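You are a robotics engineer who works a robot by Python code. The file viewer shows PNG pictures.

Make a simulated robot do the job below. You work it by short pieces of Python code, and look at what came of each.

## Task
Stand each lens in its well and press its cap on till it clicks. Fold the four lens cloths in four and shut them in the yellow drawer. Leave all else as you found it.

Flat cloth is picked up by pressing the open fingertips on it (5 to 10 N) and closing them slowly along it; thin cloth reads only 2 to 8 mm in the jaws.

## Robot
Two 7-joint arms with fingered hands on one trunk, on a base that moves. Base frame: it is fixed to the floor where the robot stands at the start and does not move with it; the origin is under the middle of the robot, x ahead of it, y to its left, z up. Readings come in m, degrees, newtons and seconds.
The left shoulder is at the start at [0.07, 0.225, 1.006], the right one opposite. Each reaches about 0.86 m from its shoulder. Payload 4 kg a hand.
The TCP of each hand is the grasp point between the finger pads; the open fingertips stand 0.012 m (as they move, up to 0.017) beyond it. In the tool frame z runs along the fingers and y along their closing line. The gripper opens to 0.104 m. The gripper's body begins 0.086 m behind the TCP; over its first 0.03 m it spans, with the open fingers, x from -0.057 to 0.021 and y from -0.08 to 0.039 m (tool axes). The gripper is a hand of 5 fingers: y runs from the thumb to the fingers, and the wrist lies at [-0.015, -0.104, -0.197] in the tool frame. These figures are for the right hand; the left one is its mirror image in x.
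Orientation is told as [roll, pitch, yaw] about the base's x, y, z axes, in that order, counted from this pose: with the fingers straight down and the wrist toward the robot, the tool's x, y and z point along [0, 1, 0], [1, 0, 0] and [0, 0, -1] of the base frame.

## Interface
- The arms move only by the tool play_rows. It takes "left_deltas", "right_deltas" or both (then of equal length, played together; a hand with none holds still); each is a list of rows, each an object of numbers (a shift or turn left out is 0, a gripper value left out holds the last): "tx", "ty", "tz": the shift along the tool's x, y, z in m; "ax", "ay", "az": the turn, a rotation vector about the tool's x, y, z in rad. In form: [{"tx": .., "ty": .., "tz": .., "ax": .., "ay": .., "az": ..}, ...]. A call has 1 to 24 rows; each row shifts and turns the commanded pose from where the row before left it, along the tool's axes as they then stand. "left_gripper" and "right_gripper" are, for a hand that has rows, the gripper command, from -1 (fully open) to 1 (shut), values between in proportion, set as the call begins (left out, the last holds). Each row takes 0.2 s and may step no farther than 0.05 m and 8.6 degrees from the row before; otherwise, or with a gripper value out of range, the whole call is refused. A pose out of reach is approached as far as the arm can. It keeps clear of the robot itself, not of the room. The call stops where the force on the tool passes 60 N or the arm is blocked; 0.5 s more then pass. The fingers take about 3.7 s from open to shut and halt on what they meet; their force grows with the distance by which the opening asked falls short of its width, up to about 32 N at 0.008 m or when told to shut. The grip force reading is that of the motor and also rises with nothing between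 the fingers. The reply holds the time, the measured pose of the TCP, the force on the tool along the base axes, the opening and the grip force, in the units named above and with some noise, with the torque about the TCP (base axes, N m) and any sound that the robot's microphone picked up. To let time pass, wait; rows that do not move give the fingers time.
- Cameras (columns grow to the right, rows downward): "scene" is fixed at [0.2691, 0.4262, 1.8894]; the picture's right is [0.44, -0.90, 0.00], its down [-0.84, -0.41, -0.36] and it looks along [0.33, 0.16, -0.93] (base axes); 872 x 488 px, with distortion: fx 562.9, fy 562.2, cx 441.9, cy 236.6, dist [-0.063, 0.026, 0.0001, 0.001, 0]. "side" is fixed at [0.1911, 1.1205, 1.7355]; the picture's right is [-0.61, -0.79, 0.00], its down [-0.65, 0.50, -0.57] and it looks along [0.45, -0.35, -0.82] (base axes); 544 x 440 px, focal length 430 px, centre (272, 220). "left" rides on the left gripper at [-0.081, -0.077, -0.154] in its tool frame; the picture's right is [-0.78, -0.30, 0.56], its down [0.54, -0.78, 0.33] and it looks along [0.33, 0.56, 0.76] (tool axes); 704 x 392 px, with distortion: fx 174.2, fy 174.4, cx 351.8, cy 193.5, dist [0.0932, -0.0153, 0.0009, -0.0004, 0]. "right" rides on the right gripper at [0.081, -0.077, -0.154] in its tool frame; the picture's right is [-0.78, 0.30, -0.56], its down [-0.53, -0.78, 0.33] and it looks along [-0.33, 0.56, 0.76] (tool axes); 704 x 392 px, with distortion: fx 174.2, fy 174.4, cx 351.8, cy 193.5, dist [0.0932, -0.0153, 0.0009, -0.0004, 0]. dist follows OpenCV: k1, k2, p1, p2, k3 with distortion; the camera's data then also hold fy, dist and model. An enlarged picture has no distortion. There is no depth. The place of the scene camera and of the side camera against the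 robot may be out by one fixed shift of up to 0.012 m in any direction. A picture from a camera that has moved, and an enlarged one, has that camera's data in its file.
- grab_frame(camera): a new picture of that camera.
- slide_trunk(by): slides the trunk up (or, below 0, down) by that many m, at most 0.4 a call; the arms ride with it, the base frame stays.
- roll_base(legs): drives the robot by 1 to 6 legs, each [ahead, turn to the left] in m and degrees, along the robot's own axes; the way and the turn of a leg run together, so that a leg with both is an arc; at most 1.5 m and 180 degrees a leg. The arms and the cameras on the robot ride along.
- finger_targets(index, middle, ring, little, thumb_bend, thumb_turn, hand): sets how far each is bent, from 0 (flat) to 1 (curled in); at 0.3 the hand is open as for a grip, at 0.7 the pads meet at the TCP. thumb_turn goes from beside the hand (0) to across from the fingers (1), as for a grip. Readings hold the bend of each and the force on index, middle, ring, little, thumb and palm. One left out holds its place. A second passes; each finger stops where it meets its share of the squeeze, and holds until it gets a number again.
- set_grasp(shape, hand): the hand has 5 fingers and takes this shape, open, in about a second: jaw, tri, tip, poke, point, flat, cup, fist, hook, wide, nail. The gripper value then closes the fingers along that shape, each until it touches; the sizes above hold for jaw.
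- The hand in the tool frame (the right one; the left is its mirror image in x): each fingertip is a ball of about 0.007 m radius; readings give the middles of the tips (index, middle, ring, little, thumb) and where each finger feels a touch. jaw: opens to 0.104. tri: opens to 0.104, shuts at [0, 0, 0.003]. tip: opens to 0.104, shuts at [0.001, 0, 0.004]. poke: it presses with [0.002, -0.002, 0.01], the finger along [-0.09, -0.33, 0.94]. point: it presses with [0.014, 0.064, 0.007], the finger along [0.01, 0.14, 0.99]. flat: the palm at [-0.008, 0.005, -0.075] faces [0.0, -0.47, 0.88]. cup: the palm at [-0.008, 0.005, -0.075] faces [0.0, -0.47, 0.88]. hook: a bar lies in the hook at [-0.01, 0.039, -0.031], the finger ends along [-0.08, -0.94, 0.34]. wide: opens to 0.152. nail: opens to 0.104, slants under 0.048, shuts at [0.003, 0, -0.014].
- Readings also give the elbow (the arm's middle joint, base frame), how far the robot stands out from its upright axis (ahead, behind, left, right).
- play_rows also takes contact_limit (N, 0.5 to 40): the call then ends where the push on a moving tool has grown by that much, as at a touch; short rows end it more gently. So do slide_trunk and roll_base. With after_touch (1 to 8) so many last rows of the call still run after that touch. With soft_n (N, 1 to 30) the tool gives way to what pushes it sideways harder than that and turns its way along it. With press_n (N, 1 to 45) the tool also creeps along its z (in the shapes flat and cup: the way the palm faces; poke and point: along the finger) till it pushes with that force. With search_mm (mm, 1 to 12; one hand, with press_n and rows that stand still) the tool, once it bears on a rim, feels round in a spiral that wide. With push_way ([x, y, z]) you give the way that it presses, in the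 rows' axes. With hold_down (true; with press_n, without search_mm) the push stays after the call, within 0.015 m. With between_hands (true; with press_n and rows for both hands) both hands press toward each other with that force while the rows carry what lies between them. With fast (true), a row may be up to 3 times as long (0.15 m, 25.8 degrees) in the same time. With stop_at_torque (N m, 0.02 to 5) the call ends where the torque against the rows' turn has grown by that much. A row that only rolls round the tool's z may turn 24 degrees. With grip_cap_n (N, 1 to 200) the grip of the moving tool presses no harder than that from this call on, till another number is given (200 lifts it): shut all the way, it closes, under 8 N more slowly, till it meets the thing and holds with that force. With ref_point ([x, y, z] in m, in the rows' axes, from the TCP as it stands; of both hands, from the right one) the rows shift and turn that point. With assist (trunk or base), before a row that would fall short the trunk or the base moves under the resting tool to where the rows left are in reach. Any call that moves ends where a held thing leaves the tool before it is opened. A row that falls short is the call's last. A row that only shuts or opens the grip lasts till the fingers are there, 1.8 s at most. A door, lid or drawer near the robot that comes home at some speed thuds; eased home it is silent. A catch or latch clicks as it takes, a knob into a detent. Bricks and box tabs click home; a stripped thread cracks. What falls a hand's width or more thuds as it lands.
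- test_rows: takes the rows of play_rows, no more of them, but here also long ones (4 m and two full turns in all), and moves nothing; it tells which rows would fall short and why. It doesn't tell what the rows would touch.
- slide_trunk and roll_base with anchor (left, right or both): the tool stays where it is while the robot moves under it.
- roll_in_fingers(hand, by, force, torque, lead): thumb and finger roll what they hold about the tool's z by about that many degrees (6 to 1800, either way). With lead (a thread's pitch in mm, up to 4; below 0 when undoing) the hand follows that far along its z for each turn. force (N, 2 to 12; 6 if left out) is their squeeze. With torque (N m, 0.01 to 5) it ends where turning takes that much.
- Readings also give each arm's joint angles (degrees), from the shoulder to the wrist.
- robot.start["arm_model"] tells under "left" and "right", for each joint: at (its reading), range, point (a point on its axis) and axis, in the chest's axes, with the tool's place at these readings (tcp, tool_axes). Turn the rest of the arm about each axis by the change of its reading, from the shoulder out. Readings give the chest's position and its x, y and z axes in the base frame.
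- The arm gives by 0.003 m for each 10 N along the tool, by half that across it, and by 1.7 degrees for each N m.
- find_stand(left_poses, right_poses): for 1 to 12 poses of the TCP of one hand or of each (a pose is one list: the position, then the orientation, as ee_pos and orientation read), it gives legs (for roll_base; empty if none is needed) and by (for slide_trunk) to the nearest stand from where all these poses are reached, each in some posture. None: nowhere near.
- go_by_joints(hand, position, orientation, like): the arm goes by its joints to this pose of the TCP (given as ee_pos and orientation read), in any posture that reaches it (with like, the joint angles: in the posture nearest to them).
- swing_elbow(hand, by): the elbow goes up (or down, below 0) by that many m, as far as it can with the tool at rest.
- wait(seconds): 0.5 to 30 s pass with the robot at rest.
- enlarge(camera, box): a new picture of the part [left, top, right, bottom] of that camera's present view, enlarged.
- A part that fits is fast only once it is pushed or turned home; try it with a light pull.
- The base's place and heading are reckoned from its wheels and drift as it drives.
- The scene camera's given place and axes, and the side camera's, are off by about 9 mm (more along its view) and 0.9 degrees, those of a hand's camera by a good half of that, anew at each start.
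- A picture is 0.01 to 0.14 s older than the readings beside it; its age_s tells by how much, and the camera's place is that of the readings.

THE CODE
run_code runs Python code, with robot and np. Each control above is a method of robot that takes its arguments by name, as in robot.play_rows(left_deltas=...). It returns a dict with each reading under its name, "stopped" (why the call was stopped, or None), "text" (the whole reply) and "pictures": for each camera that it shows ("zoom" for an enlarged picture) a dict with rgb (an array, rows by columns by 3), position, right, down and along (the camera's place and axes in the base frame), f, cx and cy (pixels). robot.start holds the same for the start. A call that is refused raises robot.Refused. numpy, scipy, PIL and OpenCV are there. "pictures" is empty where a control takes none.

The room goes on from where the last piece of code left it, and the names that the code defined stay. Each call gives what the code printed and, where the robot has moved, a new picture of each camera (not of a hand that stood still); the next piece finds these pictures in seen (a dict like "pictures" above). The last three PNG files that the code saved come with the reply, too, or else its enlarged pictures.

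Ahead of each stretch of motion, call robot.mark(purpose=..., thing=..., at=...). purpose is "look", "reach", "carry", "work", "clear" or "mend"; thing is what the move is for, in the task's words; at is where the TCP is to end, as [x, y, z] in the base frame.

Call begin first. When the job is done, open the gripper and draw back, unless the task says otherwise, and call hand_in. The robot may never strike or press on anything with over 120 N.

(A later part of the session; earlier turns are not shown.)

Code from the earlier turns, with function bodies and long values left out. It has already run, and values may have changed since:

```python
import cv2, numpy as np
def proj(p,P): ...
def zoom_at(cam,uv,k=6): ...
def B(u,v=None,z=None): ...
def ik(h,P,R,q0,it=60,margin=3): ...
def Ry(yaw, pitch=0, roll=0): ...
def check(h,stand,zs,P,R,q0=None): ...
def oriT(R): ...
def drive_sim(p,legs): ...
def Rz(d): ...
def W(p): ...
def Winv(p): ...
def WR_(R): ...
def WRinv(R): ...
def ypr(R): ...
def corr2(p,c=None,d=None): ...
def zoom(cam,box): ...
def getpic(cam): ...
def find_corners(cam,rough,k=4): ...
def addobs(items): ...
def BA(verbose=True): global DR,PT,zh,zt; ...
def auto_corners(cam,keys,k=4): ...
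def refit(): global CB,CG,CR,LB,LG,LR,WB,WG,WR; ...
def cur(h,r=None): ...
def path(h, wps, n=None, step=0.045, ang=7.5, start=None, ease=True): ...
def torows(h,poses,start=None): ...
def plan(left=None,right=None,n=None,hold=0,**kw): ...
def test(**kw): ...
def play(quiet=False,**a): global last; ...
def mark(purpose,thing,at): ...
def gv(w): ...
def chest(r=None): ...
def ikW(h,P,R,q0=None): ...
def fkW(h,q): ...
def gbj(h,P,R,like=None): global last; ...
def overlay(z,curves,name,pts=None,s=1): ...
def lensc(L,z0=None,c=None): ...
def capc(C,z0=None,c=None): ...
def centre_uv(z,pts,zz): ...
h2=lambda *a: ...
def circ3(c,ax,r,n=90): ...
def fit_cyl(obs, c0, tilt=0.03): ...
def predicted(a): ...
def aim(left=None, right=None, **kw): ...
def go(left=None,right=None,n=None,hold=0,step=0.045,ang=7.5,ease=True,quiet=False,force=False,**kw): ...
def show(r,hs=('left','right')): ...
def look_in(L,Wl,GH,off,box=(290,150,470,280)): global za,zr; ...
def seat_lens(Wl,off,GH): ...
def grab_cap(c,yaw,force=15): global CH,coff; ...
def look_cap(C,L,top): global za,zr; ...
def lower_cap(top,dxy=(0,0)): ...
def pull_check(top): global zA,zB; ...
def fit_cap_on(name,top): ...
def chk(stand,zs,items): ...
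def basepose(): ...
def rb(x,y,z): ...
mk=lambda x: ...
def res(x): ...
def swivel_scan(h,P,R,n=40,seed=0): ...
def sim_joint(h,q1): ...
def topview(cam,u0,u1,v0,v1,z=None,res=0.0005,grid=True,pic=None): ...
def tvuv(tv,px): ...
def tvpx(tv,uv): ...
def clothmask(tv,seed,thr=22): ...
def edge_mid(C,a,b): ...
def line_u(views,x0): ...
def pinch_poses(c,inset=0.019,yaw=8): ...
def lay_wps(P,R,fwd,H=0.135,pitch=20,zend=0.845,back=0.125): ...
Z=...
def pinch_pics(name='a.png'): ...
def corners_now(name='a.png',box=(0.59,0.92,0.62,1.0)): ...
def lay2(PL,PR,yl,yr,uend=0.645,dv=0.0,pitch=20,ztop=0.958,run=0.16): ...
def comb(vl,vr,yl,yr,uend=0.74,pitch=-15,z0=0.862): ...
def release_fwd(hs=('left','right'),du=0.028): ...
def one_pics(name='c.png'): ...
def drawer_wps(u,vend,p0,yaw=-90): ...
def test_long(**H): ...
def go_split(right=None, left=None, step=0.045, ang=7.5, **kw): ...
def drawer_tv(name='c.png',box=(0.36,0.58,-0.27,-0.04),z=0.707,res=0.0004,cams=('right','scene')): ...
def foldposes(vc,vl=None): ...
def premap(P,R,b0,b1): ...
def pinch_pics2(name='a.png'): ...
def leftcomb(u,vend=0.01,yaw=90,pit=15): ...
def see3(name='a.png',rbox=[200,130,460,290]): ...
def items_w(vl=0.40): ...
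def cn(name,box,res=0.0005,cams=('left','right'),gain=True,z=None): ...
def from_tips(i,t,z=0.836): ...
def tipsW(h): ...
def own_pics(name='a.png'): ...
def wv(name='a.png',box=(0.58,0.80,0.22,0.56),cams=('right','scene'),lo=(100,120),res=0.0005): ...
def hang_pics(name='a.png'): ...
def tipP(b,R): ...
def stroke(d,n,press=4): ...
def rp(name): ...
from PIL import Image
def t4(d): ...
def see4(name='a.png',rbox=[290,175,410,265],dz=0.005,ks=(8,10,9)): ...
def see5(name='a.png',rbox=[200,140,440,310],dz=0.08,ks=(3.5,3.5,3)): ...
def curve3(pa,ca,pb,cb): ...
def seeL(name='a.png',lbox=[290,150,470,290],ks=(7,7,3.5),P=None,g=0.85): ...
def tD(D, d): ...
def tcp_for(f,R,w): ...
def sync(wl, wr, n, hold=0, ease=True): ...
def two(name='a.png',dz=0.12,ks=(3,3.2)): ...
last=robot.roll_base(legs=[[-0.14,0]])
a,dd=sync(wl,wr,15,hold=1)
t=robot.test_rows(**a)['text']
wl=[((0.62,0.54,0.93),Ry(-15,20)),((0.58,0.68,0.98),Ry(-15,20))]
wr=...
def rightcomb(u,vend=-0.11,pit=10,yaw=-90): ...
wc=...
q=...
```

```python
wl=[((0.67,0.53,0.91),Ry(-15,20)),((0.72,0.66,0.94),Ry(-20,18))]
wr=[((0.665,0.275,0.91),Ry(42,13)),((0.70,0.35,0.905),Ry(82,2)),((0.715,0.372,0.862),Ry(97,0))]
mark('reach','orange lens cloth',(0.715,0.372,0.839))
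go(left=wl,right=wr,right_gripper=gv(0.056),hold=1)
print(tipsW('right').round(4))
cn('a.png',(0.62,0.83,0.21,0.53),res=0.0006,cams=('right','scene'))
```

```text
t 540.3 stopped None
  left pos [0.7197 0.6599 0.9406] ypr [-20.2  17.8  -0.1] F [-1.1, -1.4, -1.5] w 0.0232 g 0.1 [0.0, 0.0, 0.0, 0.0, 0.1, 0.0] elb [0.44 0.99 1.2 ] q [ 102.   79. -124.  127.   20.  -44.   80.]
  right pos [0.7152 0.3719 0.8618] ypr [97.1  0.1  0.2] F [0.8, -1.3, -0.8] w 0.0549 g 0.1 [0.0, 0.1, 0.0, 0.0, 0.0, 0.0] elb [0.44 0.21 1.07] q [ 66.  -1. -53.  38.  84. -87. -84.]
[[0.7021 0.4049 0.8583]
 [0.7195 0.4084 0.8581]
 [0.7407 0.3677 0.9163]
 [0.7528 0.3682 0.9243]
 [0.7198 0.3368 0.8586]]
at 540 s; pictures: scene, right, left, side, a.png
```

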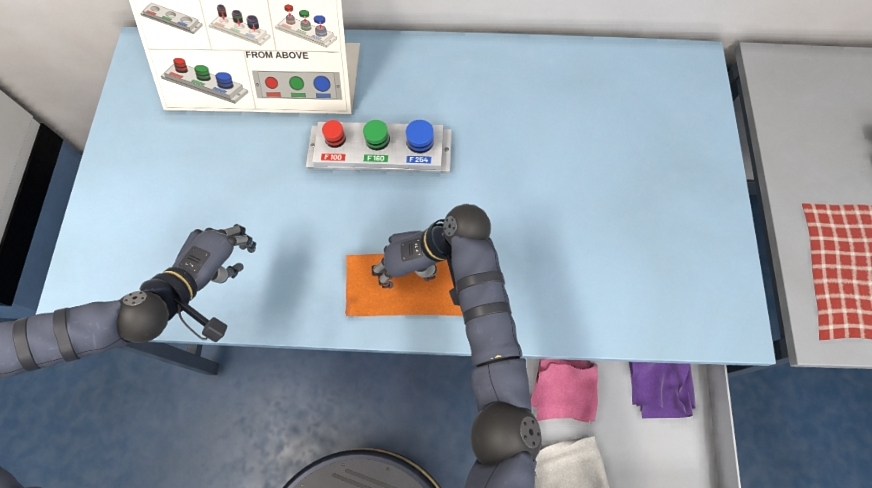

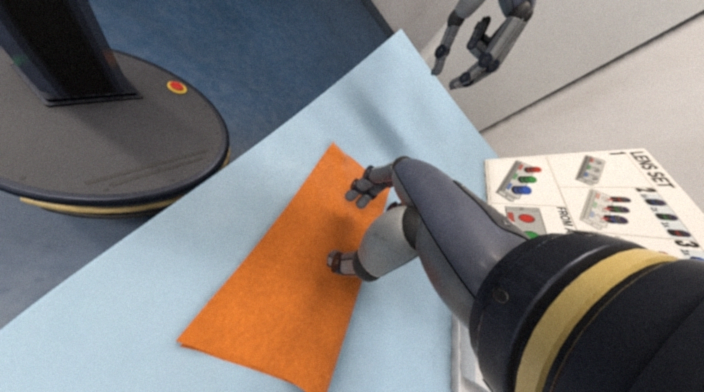

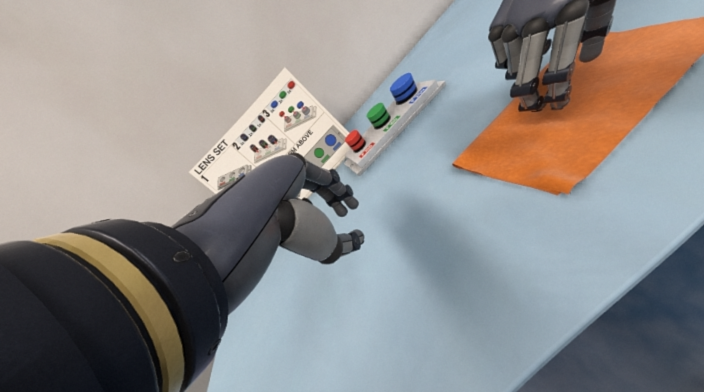

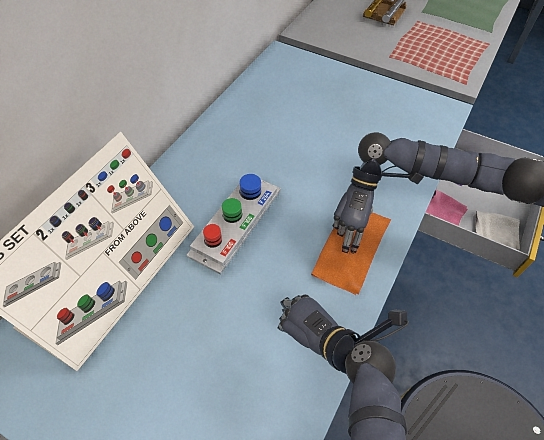

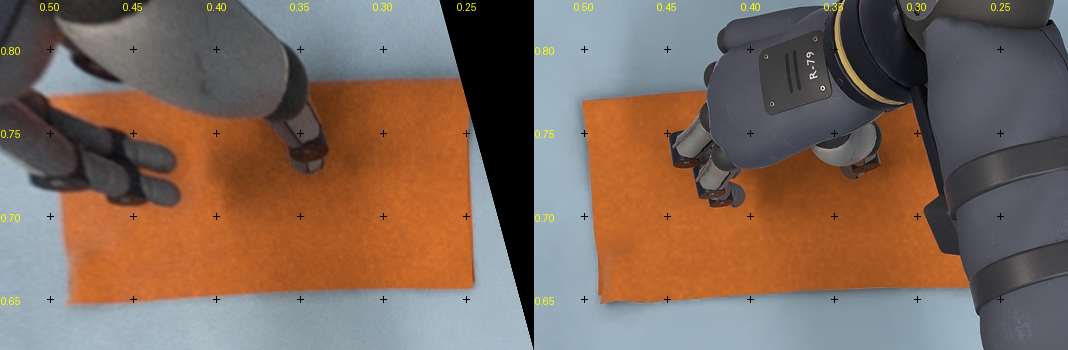

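```python
go(right=[((0.715,0.370,0.839),Ry(97,0))],step=0.012,quiet=True)
play(right_deltas=Z*6,press_n=8)
play(right_deltas=Z*4,right_gripper=gv(0.028),grip_cap_n=6,press_n=8)
play(right_deltas=Z*4,right_gripper=1.0,grip_cap_n=16,press_n=8)
print(last['right_fingertips'])
cn('b.png',(0.62,0.83,0.21,0.53),res=0.0006,cams=('right','left'))
p,R=cur('right')
mark('work','orange lens cloth',(0.715,0.370,0.862))
go(right=[((0.715,0.370,0.862),Ry(97,0))],step=0.01,hold=1)
see4('a.png',rbox=[170,120,470,340],dz=0.015,ks=(4.5,4.5,2.5))
```

```text
t 543.1 stopped None
  right pos [0.7156 0.3708 0.8323] ypr [97.1  0.1  0. ] F [0.8, -2.0, 8.2] w 0.0561 g 0.0 [0.0, 0.0, 0.1, 0.0, 0.1, 0.0] elb [0.44 0.22 1.07] q [ 66.  -3. -57.  31.  86. -83. -89.]
t 545.2 stopped None
  right pos [0.7153 0.3723 0.832 ] ypr [97.2  0.4 -0.2] F [0.2, -0.4, 8.9] w 0.0223 g 0.8 [0.0, 0.1, 0.0, 0.0, 0.1, 0.0] elb [0.44 0.22 1.07] q [ 65.  -3. -57.  32.  86. -83. -89.]
t 546.7 stopped None
  right pos [0.7156 0.372  0.8312] ypr [97.2  0.4 -0.3] F [1.4, 1.3, 10.5] w 0.0093 g 15.9 [0.0, 0.1, 0.0, 0.1, 0.1, 0.0] elb [0.44 0.22 1.07] q [ 65.  -3. -57.  32.  86. -83. -89.]
[[0.0083, 0.008, 0.0037], [-0.0083, 0.0071, 0.0031], [-0.0251, -0.0058, -0.0648], [-0.037, -0.0048, -0.0703], [0.0006, -0.0076, -0.0002]]
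t 548.1 stopped None
  right pos [0.7157 0.3696 0.8619] ypr [96.7 -0.2  0.3] F [2.1, -1.0, 0.4] w 0.0047 g 16.1 [0.0, 0.0, 0.1, 0.1, 0.0, 0.0] elb [0.44 0.2  1.08] q [ 68.  -0. -60.  38.  90. -84. -84.]
at 548 s; pictures: scene, right, side, b.png, a.png
```

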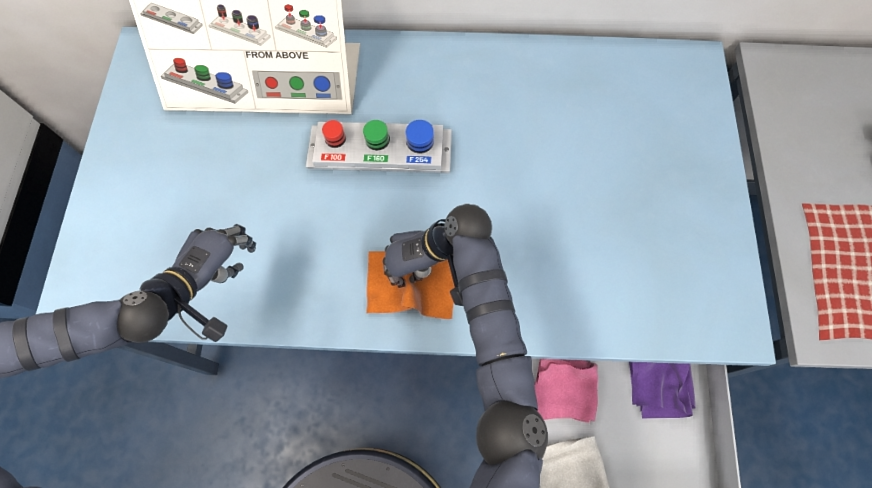

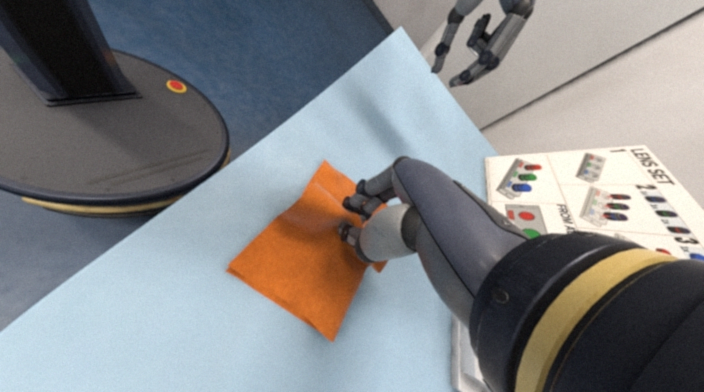

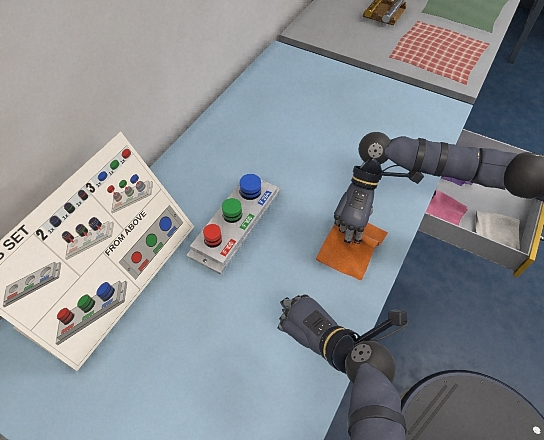

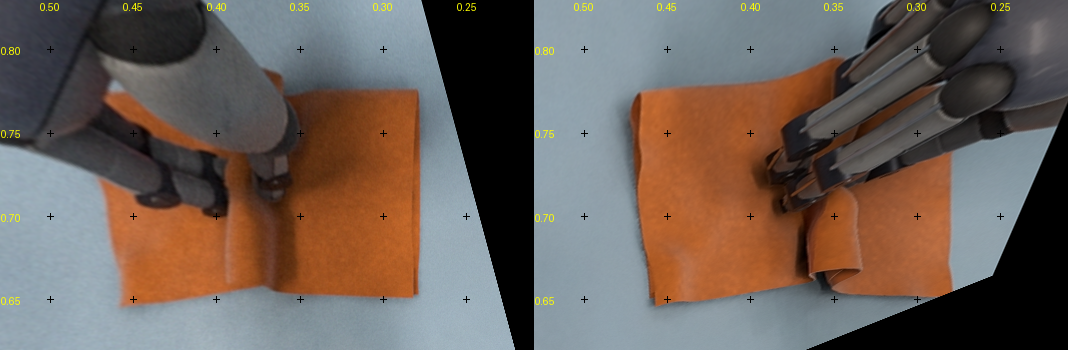

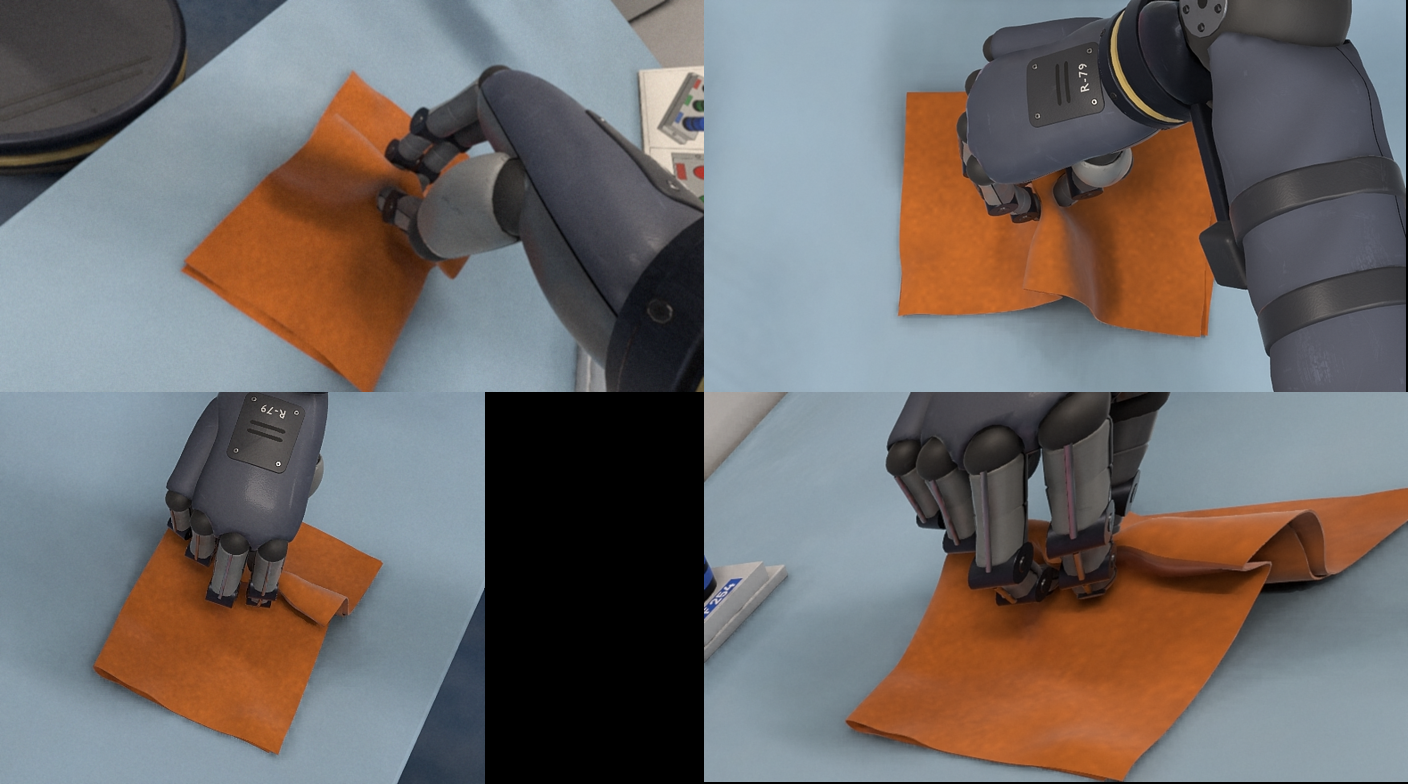

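```python
mark('carry','orange lens cloth',(0.66,0.22,0.98))
go(right=[((0.715,0.370,0.93),Ry(95,0)),((0.705,0.345,0.975),Ry(85,0)),((0.66,0.22,0.98),Ry(55,0))],step=0.028,hold=1)
hang_pics('a.png')
```

```text
t 551.0 stopped None
  right pos [0.6603 0.2199 0.9803] ypr [55.2 -0.2 -0.1] F [0.1, 0.5, 1.0] w 0.0047 g 16.2 [0.0, 0.1, 0.0, 0.1, 0.1, 0.0] elb [0.33 0.03 1.08] q [ 63.  35. -50.  86.  85. -79. -32.]
at 551 s; pictures: scene, right, side, a.png
```

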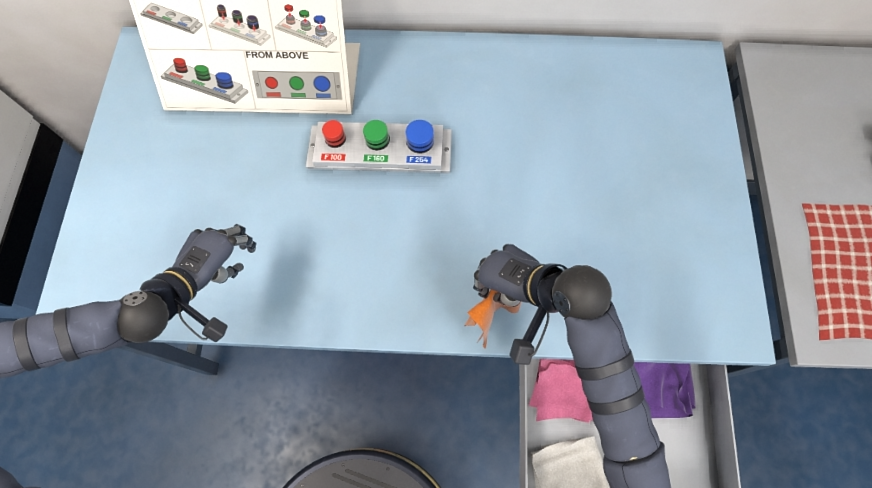

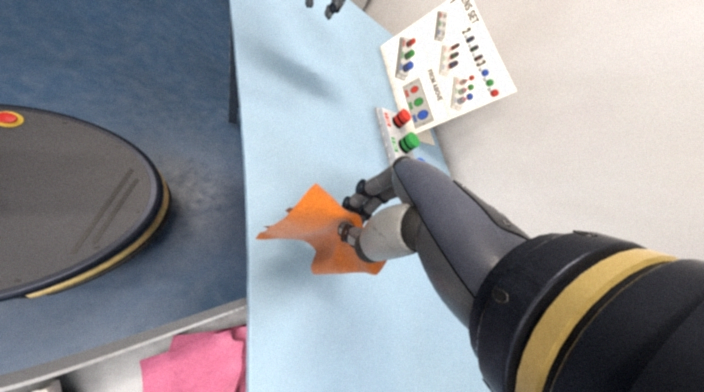

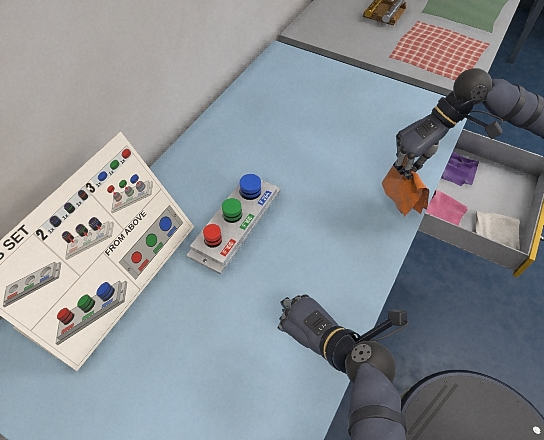

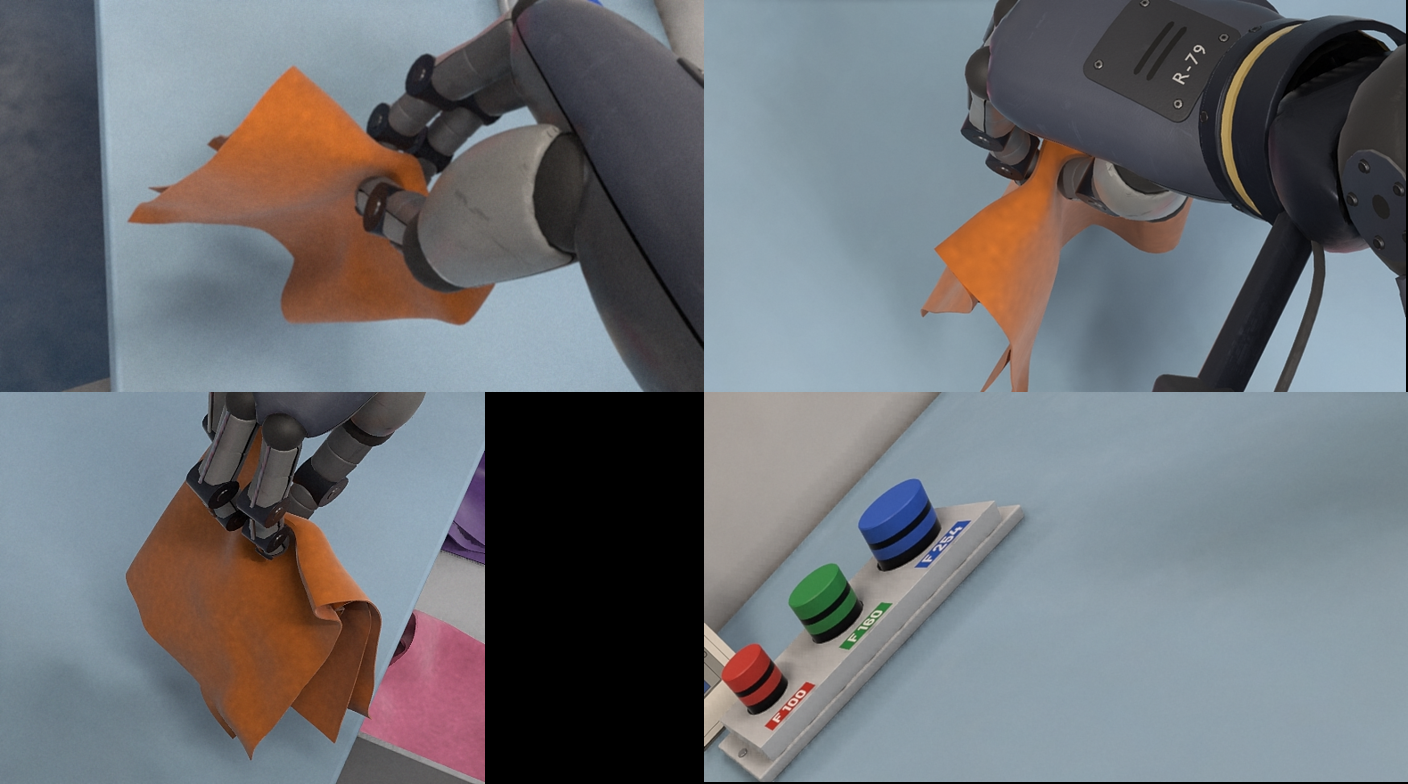

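```python
mark('carry','orange lens cloth',(0.385,-0.32,0.92))
go(right=[((0.58,0.05,0.98),Ry(15,0)),((0.48,-0.15,0.975),Ry(-35,0)),((0.41,-0.28,0.96),Ry(-72,0)),((0.385,-0.32,0.92),Ry(-90,0))],hold=1)
hang_pics('a.png')
cn('b.png',(0.25,0.64,-0.34,0.16),res=0.0008,cams=('right','side'),z=0.78)
```

```text
t 556.1 stopped None
  right pos [ 0.3846 -0.3203  0.92  ] ypr [-90.1   0.2  -0.1] F [0.3, -0.9, 0.2] w 0.0047 g 16.2 [0.0, 0.0, 0.1, 0.0, 0.0, 0.1] elb [ 0.11 -0.05  1.14] q [ 41.  78. -43.  70.  48. -70.  69.]
at 561 s; pictures: scene, right, side, a.png, b.png
```

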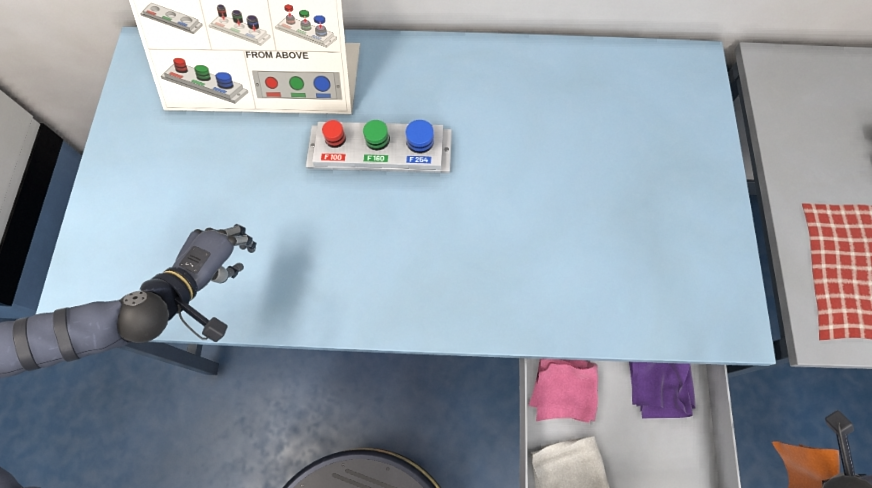

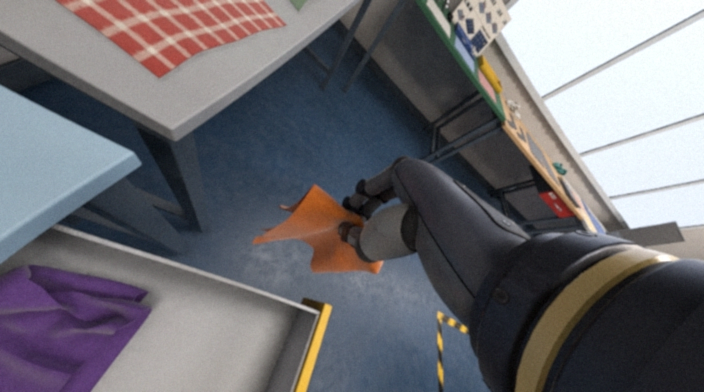

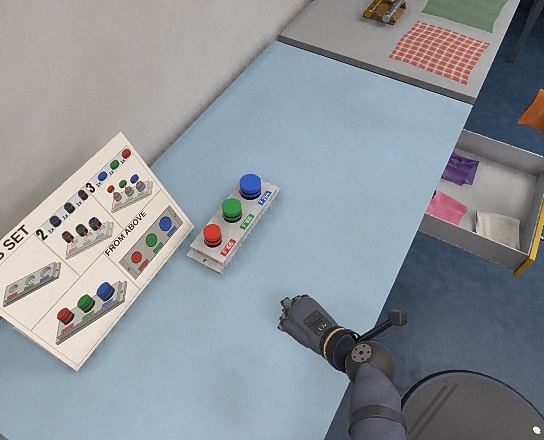

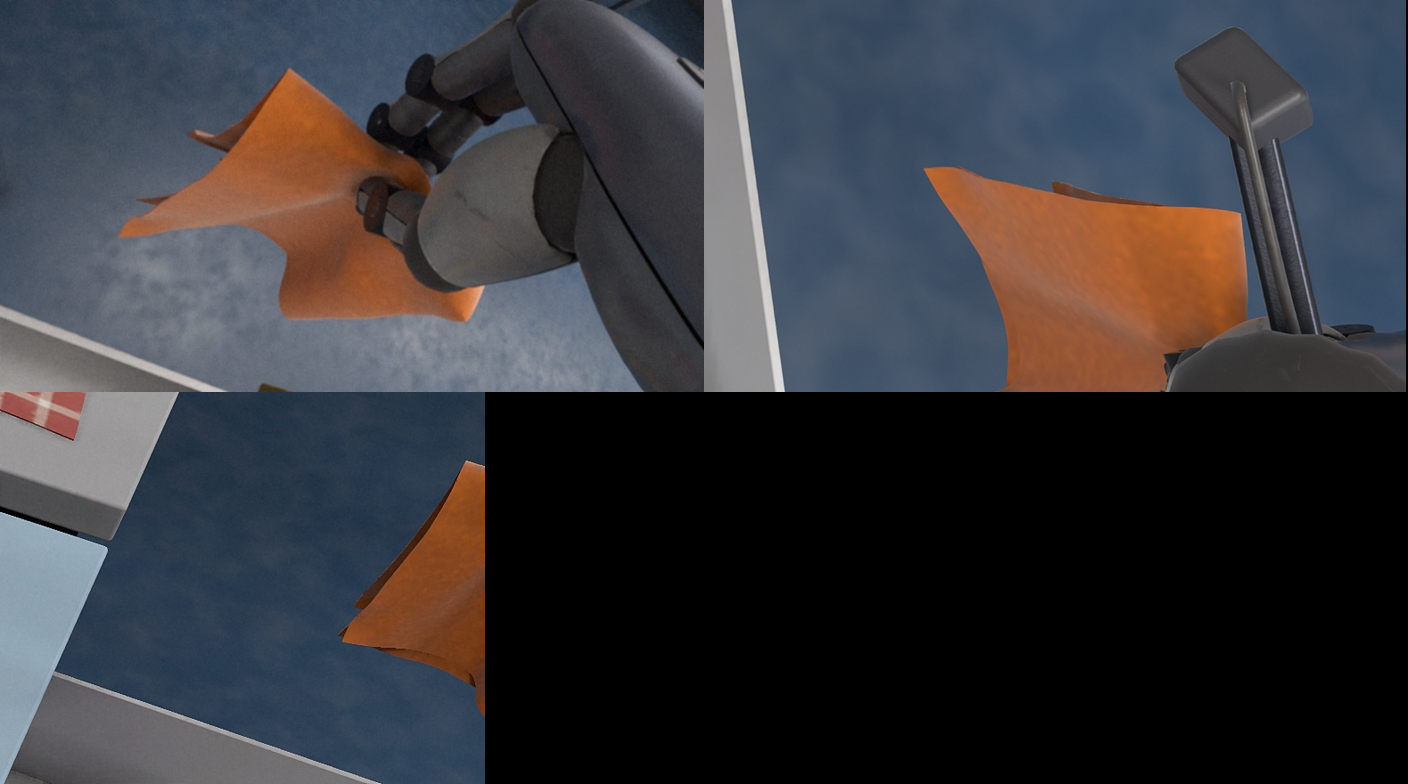

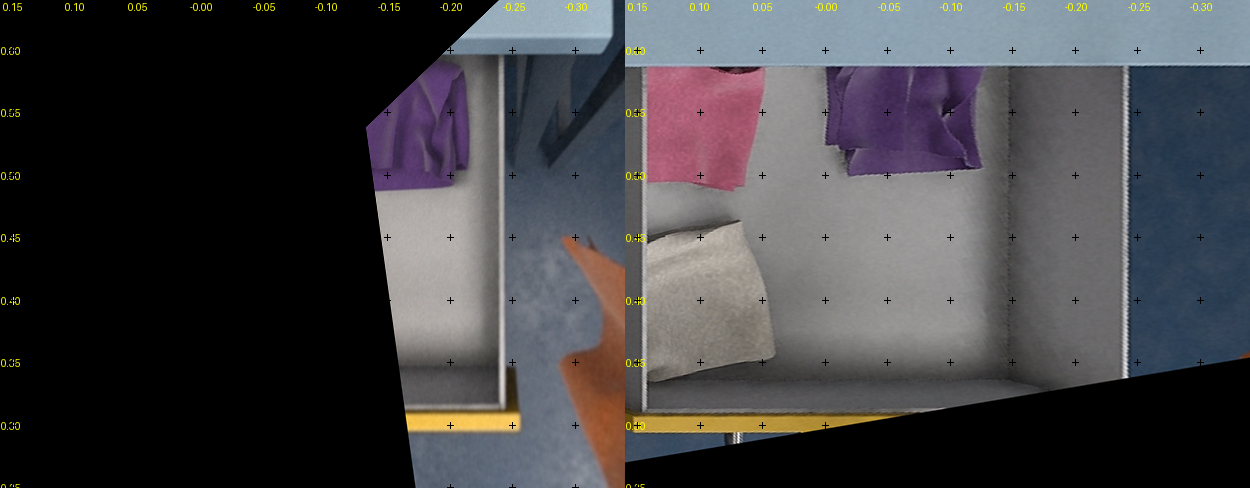

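```python
mark('carry','orange lens cloth',(0.398,-0.10,0.723))
w=[((0.395,-0.32,0.86),Ry(-90,2))]+rightcomb(0.398,vend=-0.10)
w[1]=((0.398,-0.305,0.825),Ry(-90,4))
a,ok,t=aim(right=w,step=0.022); print(ok,t,len(a['right_deltas']))
if ok: play(**a)
drawer_tv('a.png',box=(0.30,0.52,-0.26,-0.02))
Image.fromarray(zoom('right',[200,100,460,300])['rgb']).save('b.png')
```

```text
True every row is in reach 17
t 566.0 stopped None
  right pos [ 0.3985 -0.0996  0.7232] ypr [-89.9   9.8   0.2] F [1.1, 0.6, -0.3] w 0.0047 g 16.1 [0.0, 0.0, 0.0, 0.0, 0.0, 0.1] elb [ 0.12 -0.02  1.05] q [ 19.  64. -56.  98.  13. -83. 120.]
at 566 s; pictures: scene, right, side, a.png, b.png
```

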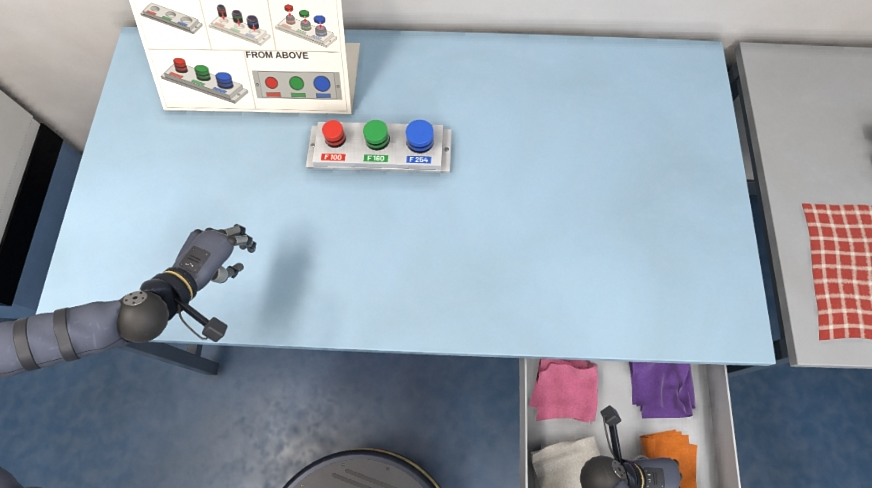

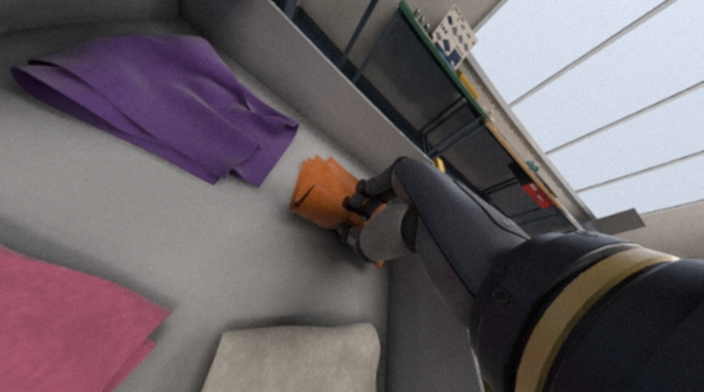

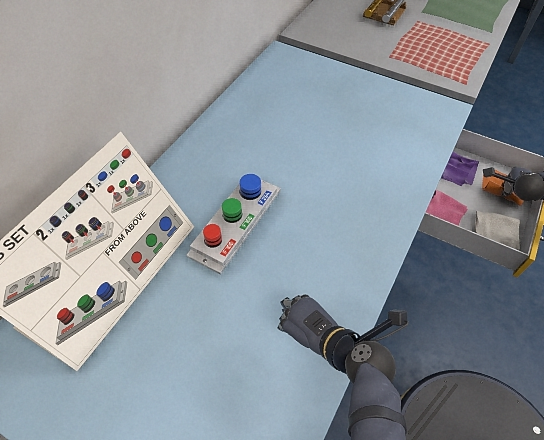

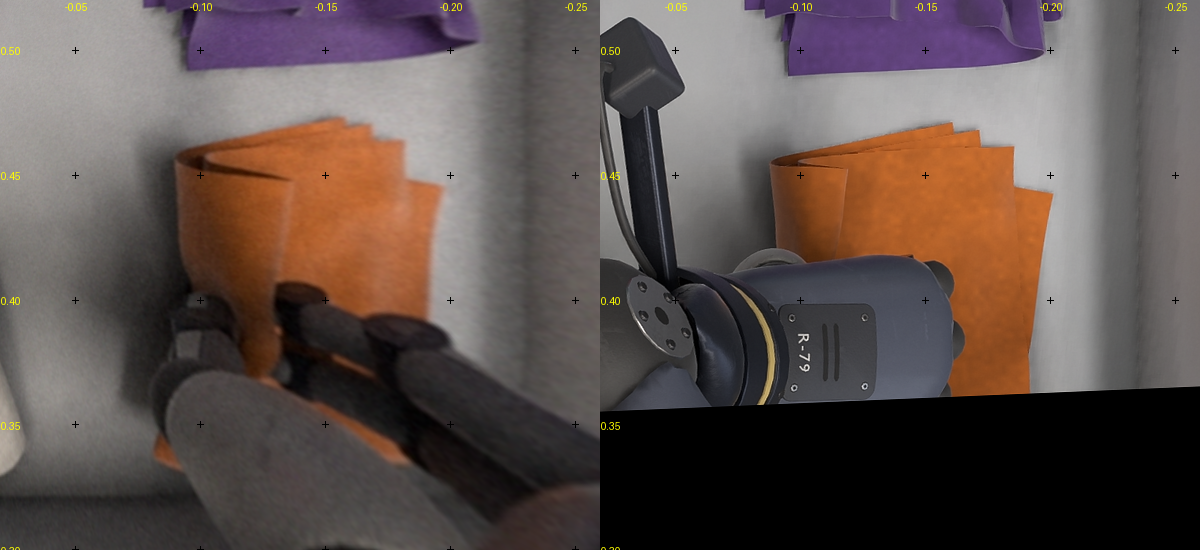

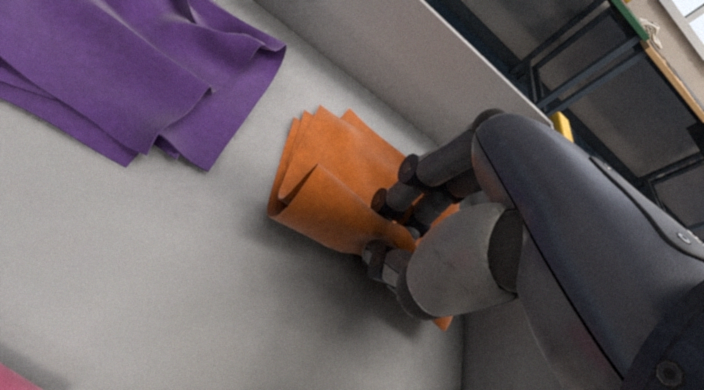

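```python
M=Image.new('RGB',(1408,880))
Pq=np.array([0.44,-0.15,0.71])
M.paste(Image.fromarray(zoom('right',[280,145,370,235])['rgb']).resize((704,440)),(0,0))
for i,(c,k) in enumerate((('scene',9),('side',8))):
    uv=proj(corr2(getpic(c)),B(Pq-[0.02*i,0,0])); im=Image.fromarray(zoom_at(c,uv,k)['rgb']); im.thumbnail((704,440)); M.paste(im,(704*((i+1)%2),440*((i+1)//2)))
M.point(lambda x:min(255,int(255*(x/255)**0.8))).save('a.png')
```

```text
at 566 s; pictures: a.png
```

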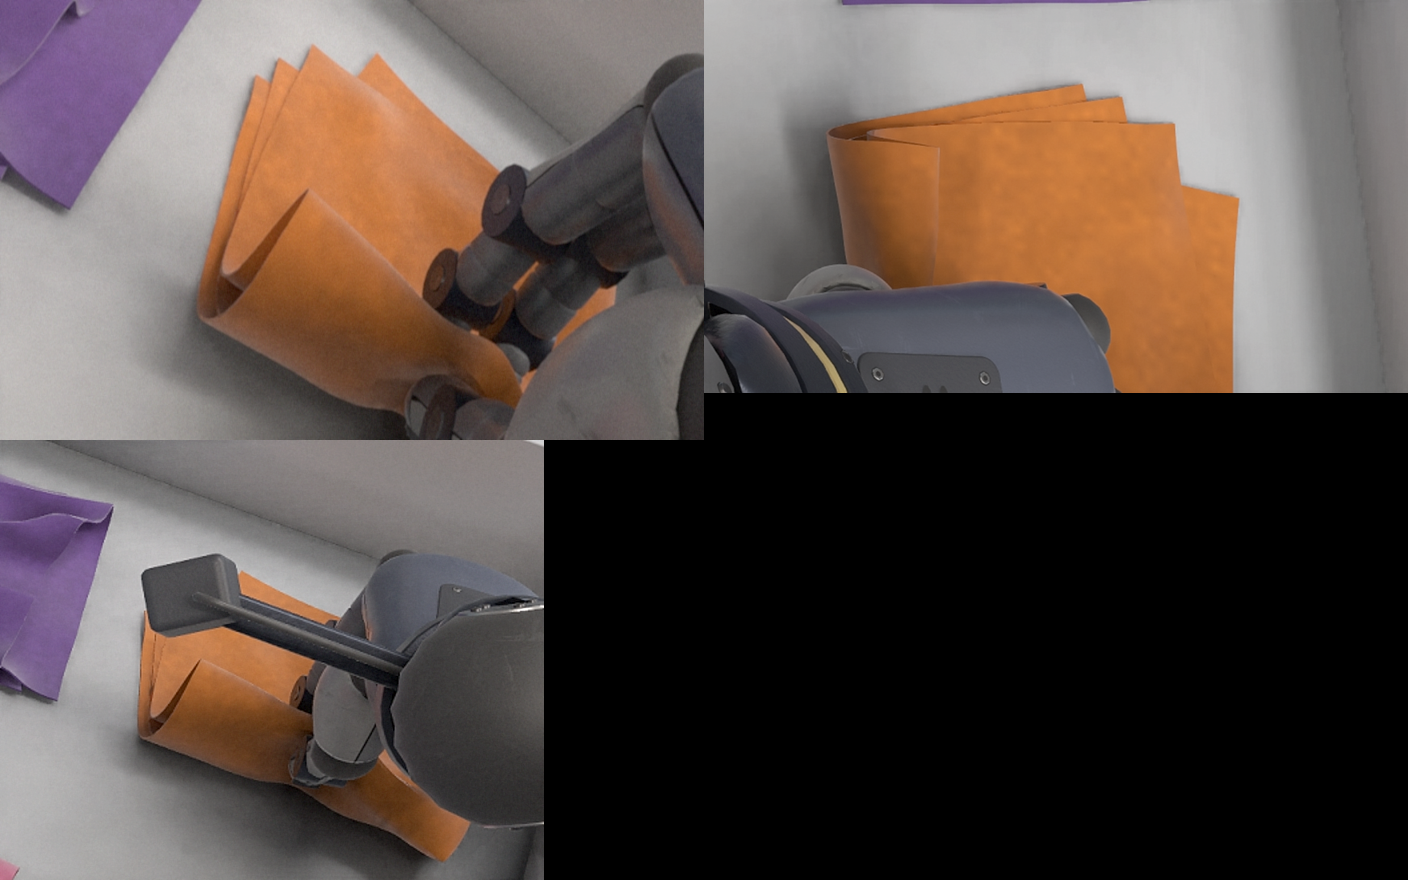

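```python
mark('carry','orange lens cloth',(0.398,-0.08,0.735))
w=[((0.398,-0.096,0.738),Ry(-90,20)),((0.398,-0.078,0.735),Ry(-90,29))]
a,ok,t=aim(right=w,step=0.01,ang=5); print(ok,t,len(a['right_deltas']))
q=None
for P,R_ in w:
    q,e,a_,el=ikW('right',P,R_,q); print('   ',q.round(),round(e,3),round(a_,1),el.round(2),'wrist',(np.array(P)+R_@[-0.015,-0.104,-0.197]).round(3))
if ok: play(**a)
drawer_tv('a.png',box=(0.30,0.52,-0.26,-0.02))
Image.fromarray(zoom('right',[250,130,410,280])['rgb']).save('b.png')
```

```text
True every row is in reach 6
    [  6.  55. -38. 100.  -6. -92. 113.] 0.0 0.0 [0.1  0.01 1.  ] wrist [0.383 0.069 0.888]
    [ -7.  29. -12.  99. -39. -86.  94.] 0.0 0.0 [0.08 0.13 0.9 ] wrist [0.383 0.108 0.857]
t 568.0 stopped None
  right pos [ 0.3981 -0.0783  0.7357] ypr [-90.4  28.9   0.3] F [3.5, -1.7, -0.4] w 0.0047 g 16.0 [0.0, 0.0, 0.1, 0.0, 0.0, 0.0] elb [0.13 0.   1.01] q [  19.   56.  -61.   99.   -9. -101.  126.]
at 569 s; pictures: scene, right, side, a.png, b.png
```

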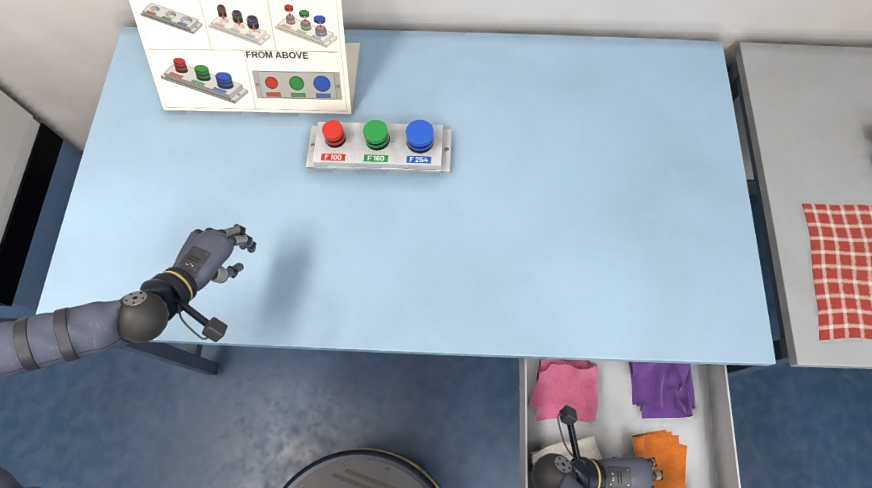

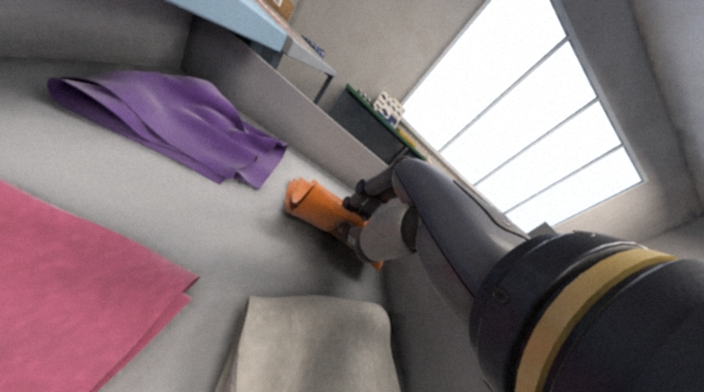

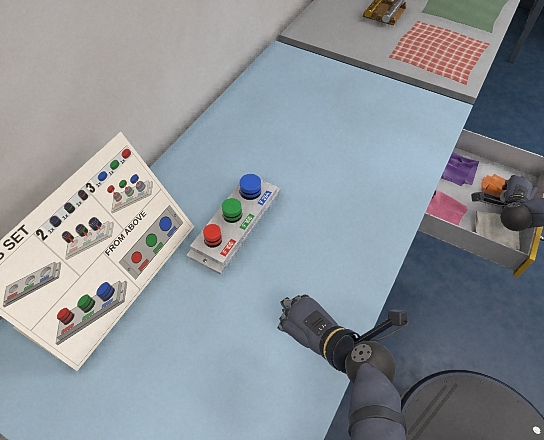

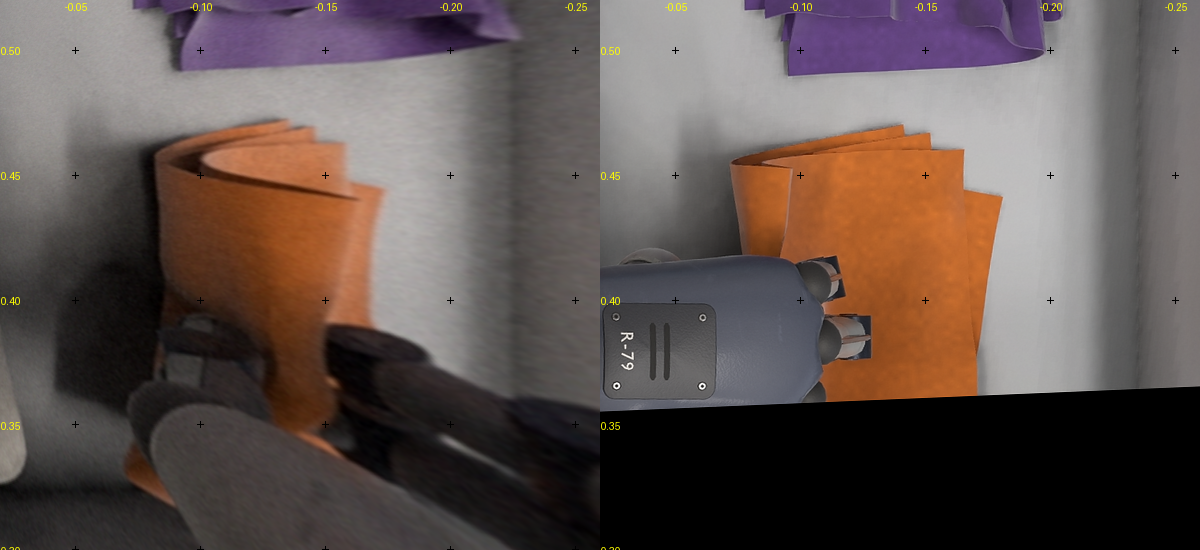

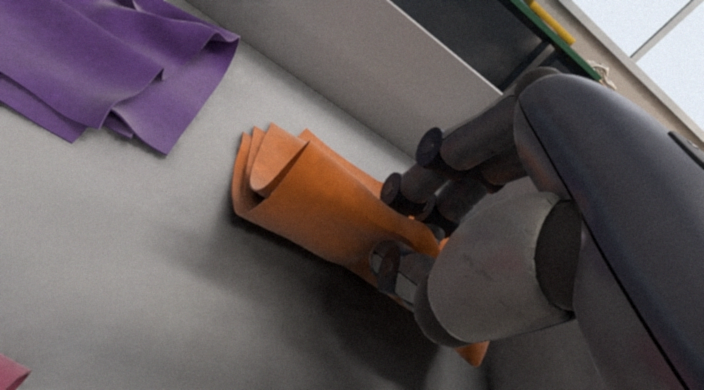

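```python
mark('clear','orange lens cloth',(0.41,-0.05,0.80))
go(right=[((0.398,-0.082,0.724),Ry(-90,15))],n=2,quiet=True)
play(right_deltas=Z,right_gripper=gv(0.024),quiet=True)
go(right=[((0.404,-0.048,0.722),Ry(-90,10)),((0.408,-0.036,0.745),Ry(-86,7)),((0.41,-0.05,0.80),Ry(-70,2))],step=0.014)
drawer_tv('a.png',box=(0.30,0.52,-0.26,0.02))
Image.fromarray(zoom('right',[230,120,450,300])['rgb']).save('b.png')
```

```text
t 573.5 stopped None
  right pos [ 0.4107 -0.0496  0.8005] ypr [-70.2   2.1  -0.1] F [0.0, -0.6, -1.3] w 0.0223 g 0.1 [0.0, 0.1, 0.0, 0.1, 0.0, 0.0] elb [ 0.09 -0.04  1.11] q [ 20.  77. -52. 116.  23. -76. 106.]
at 574 s; pictures: scene, right, side, a.png, b.png
```

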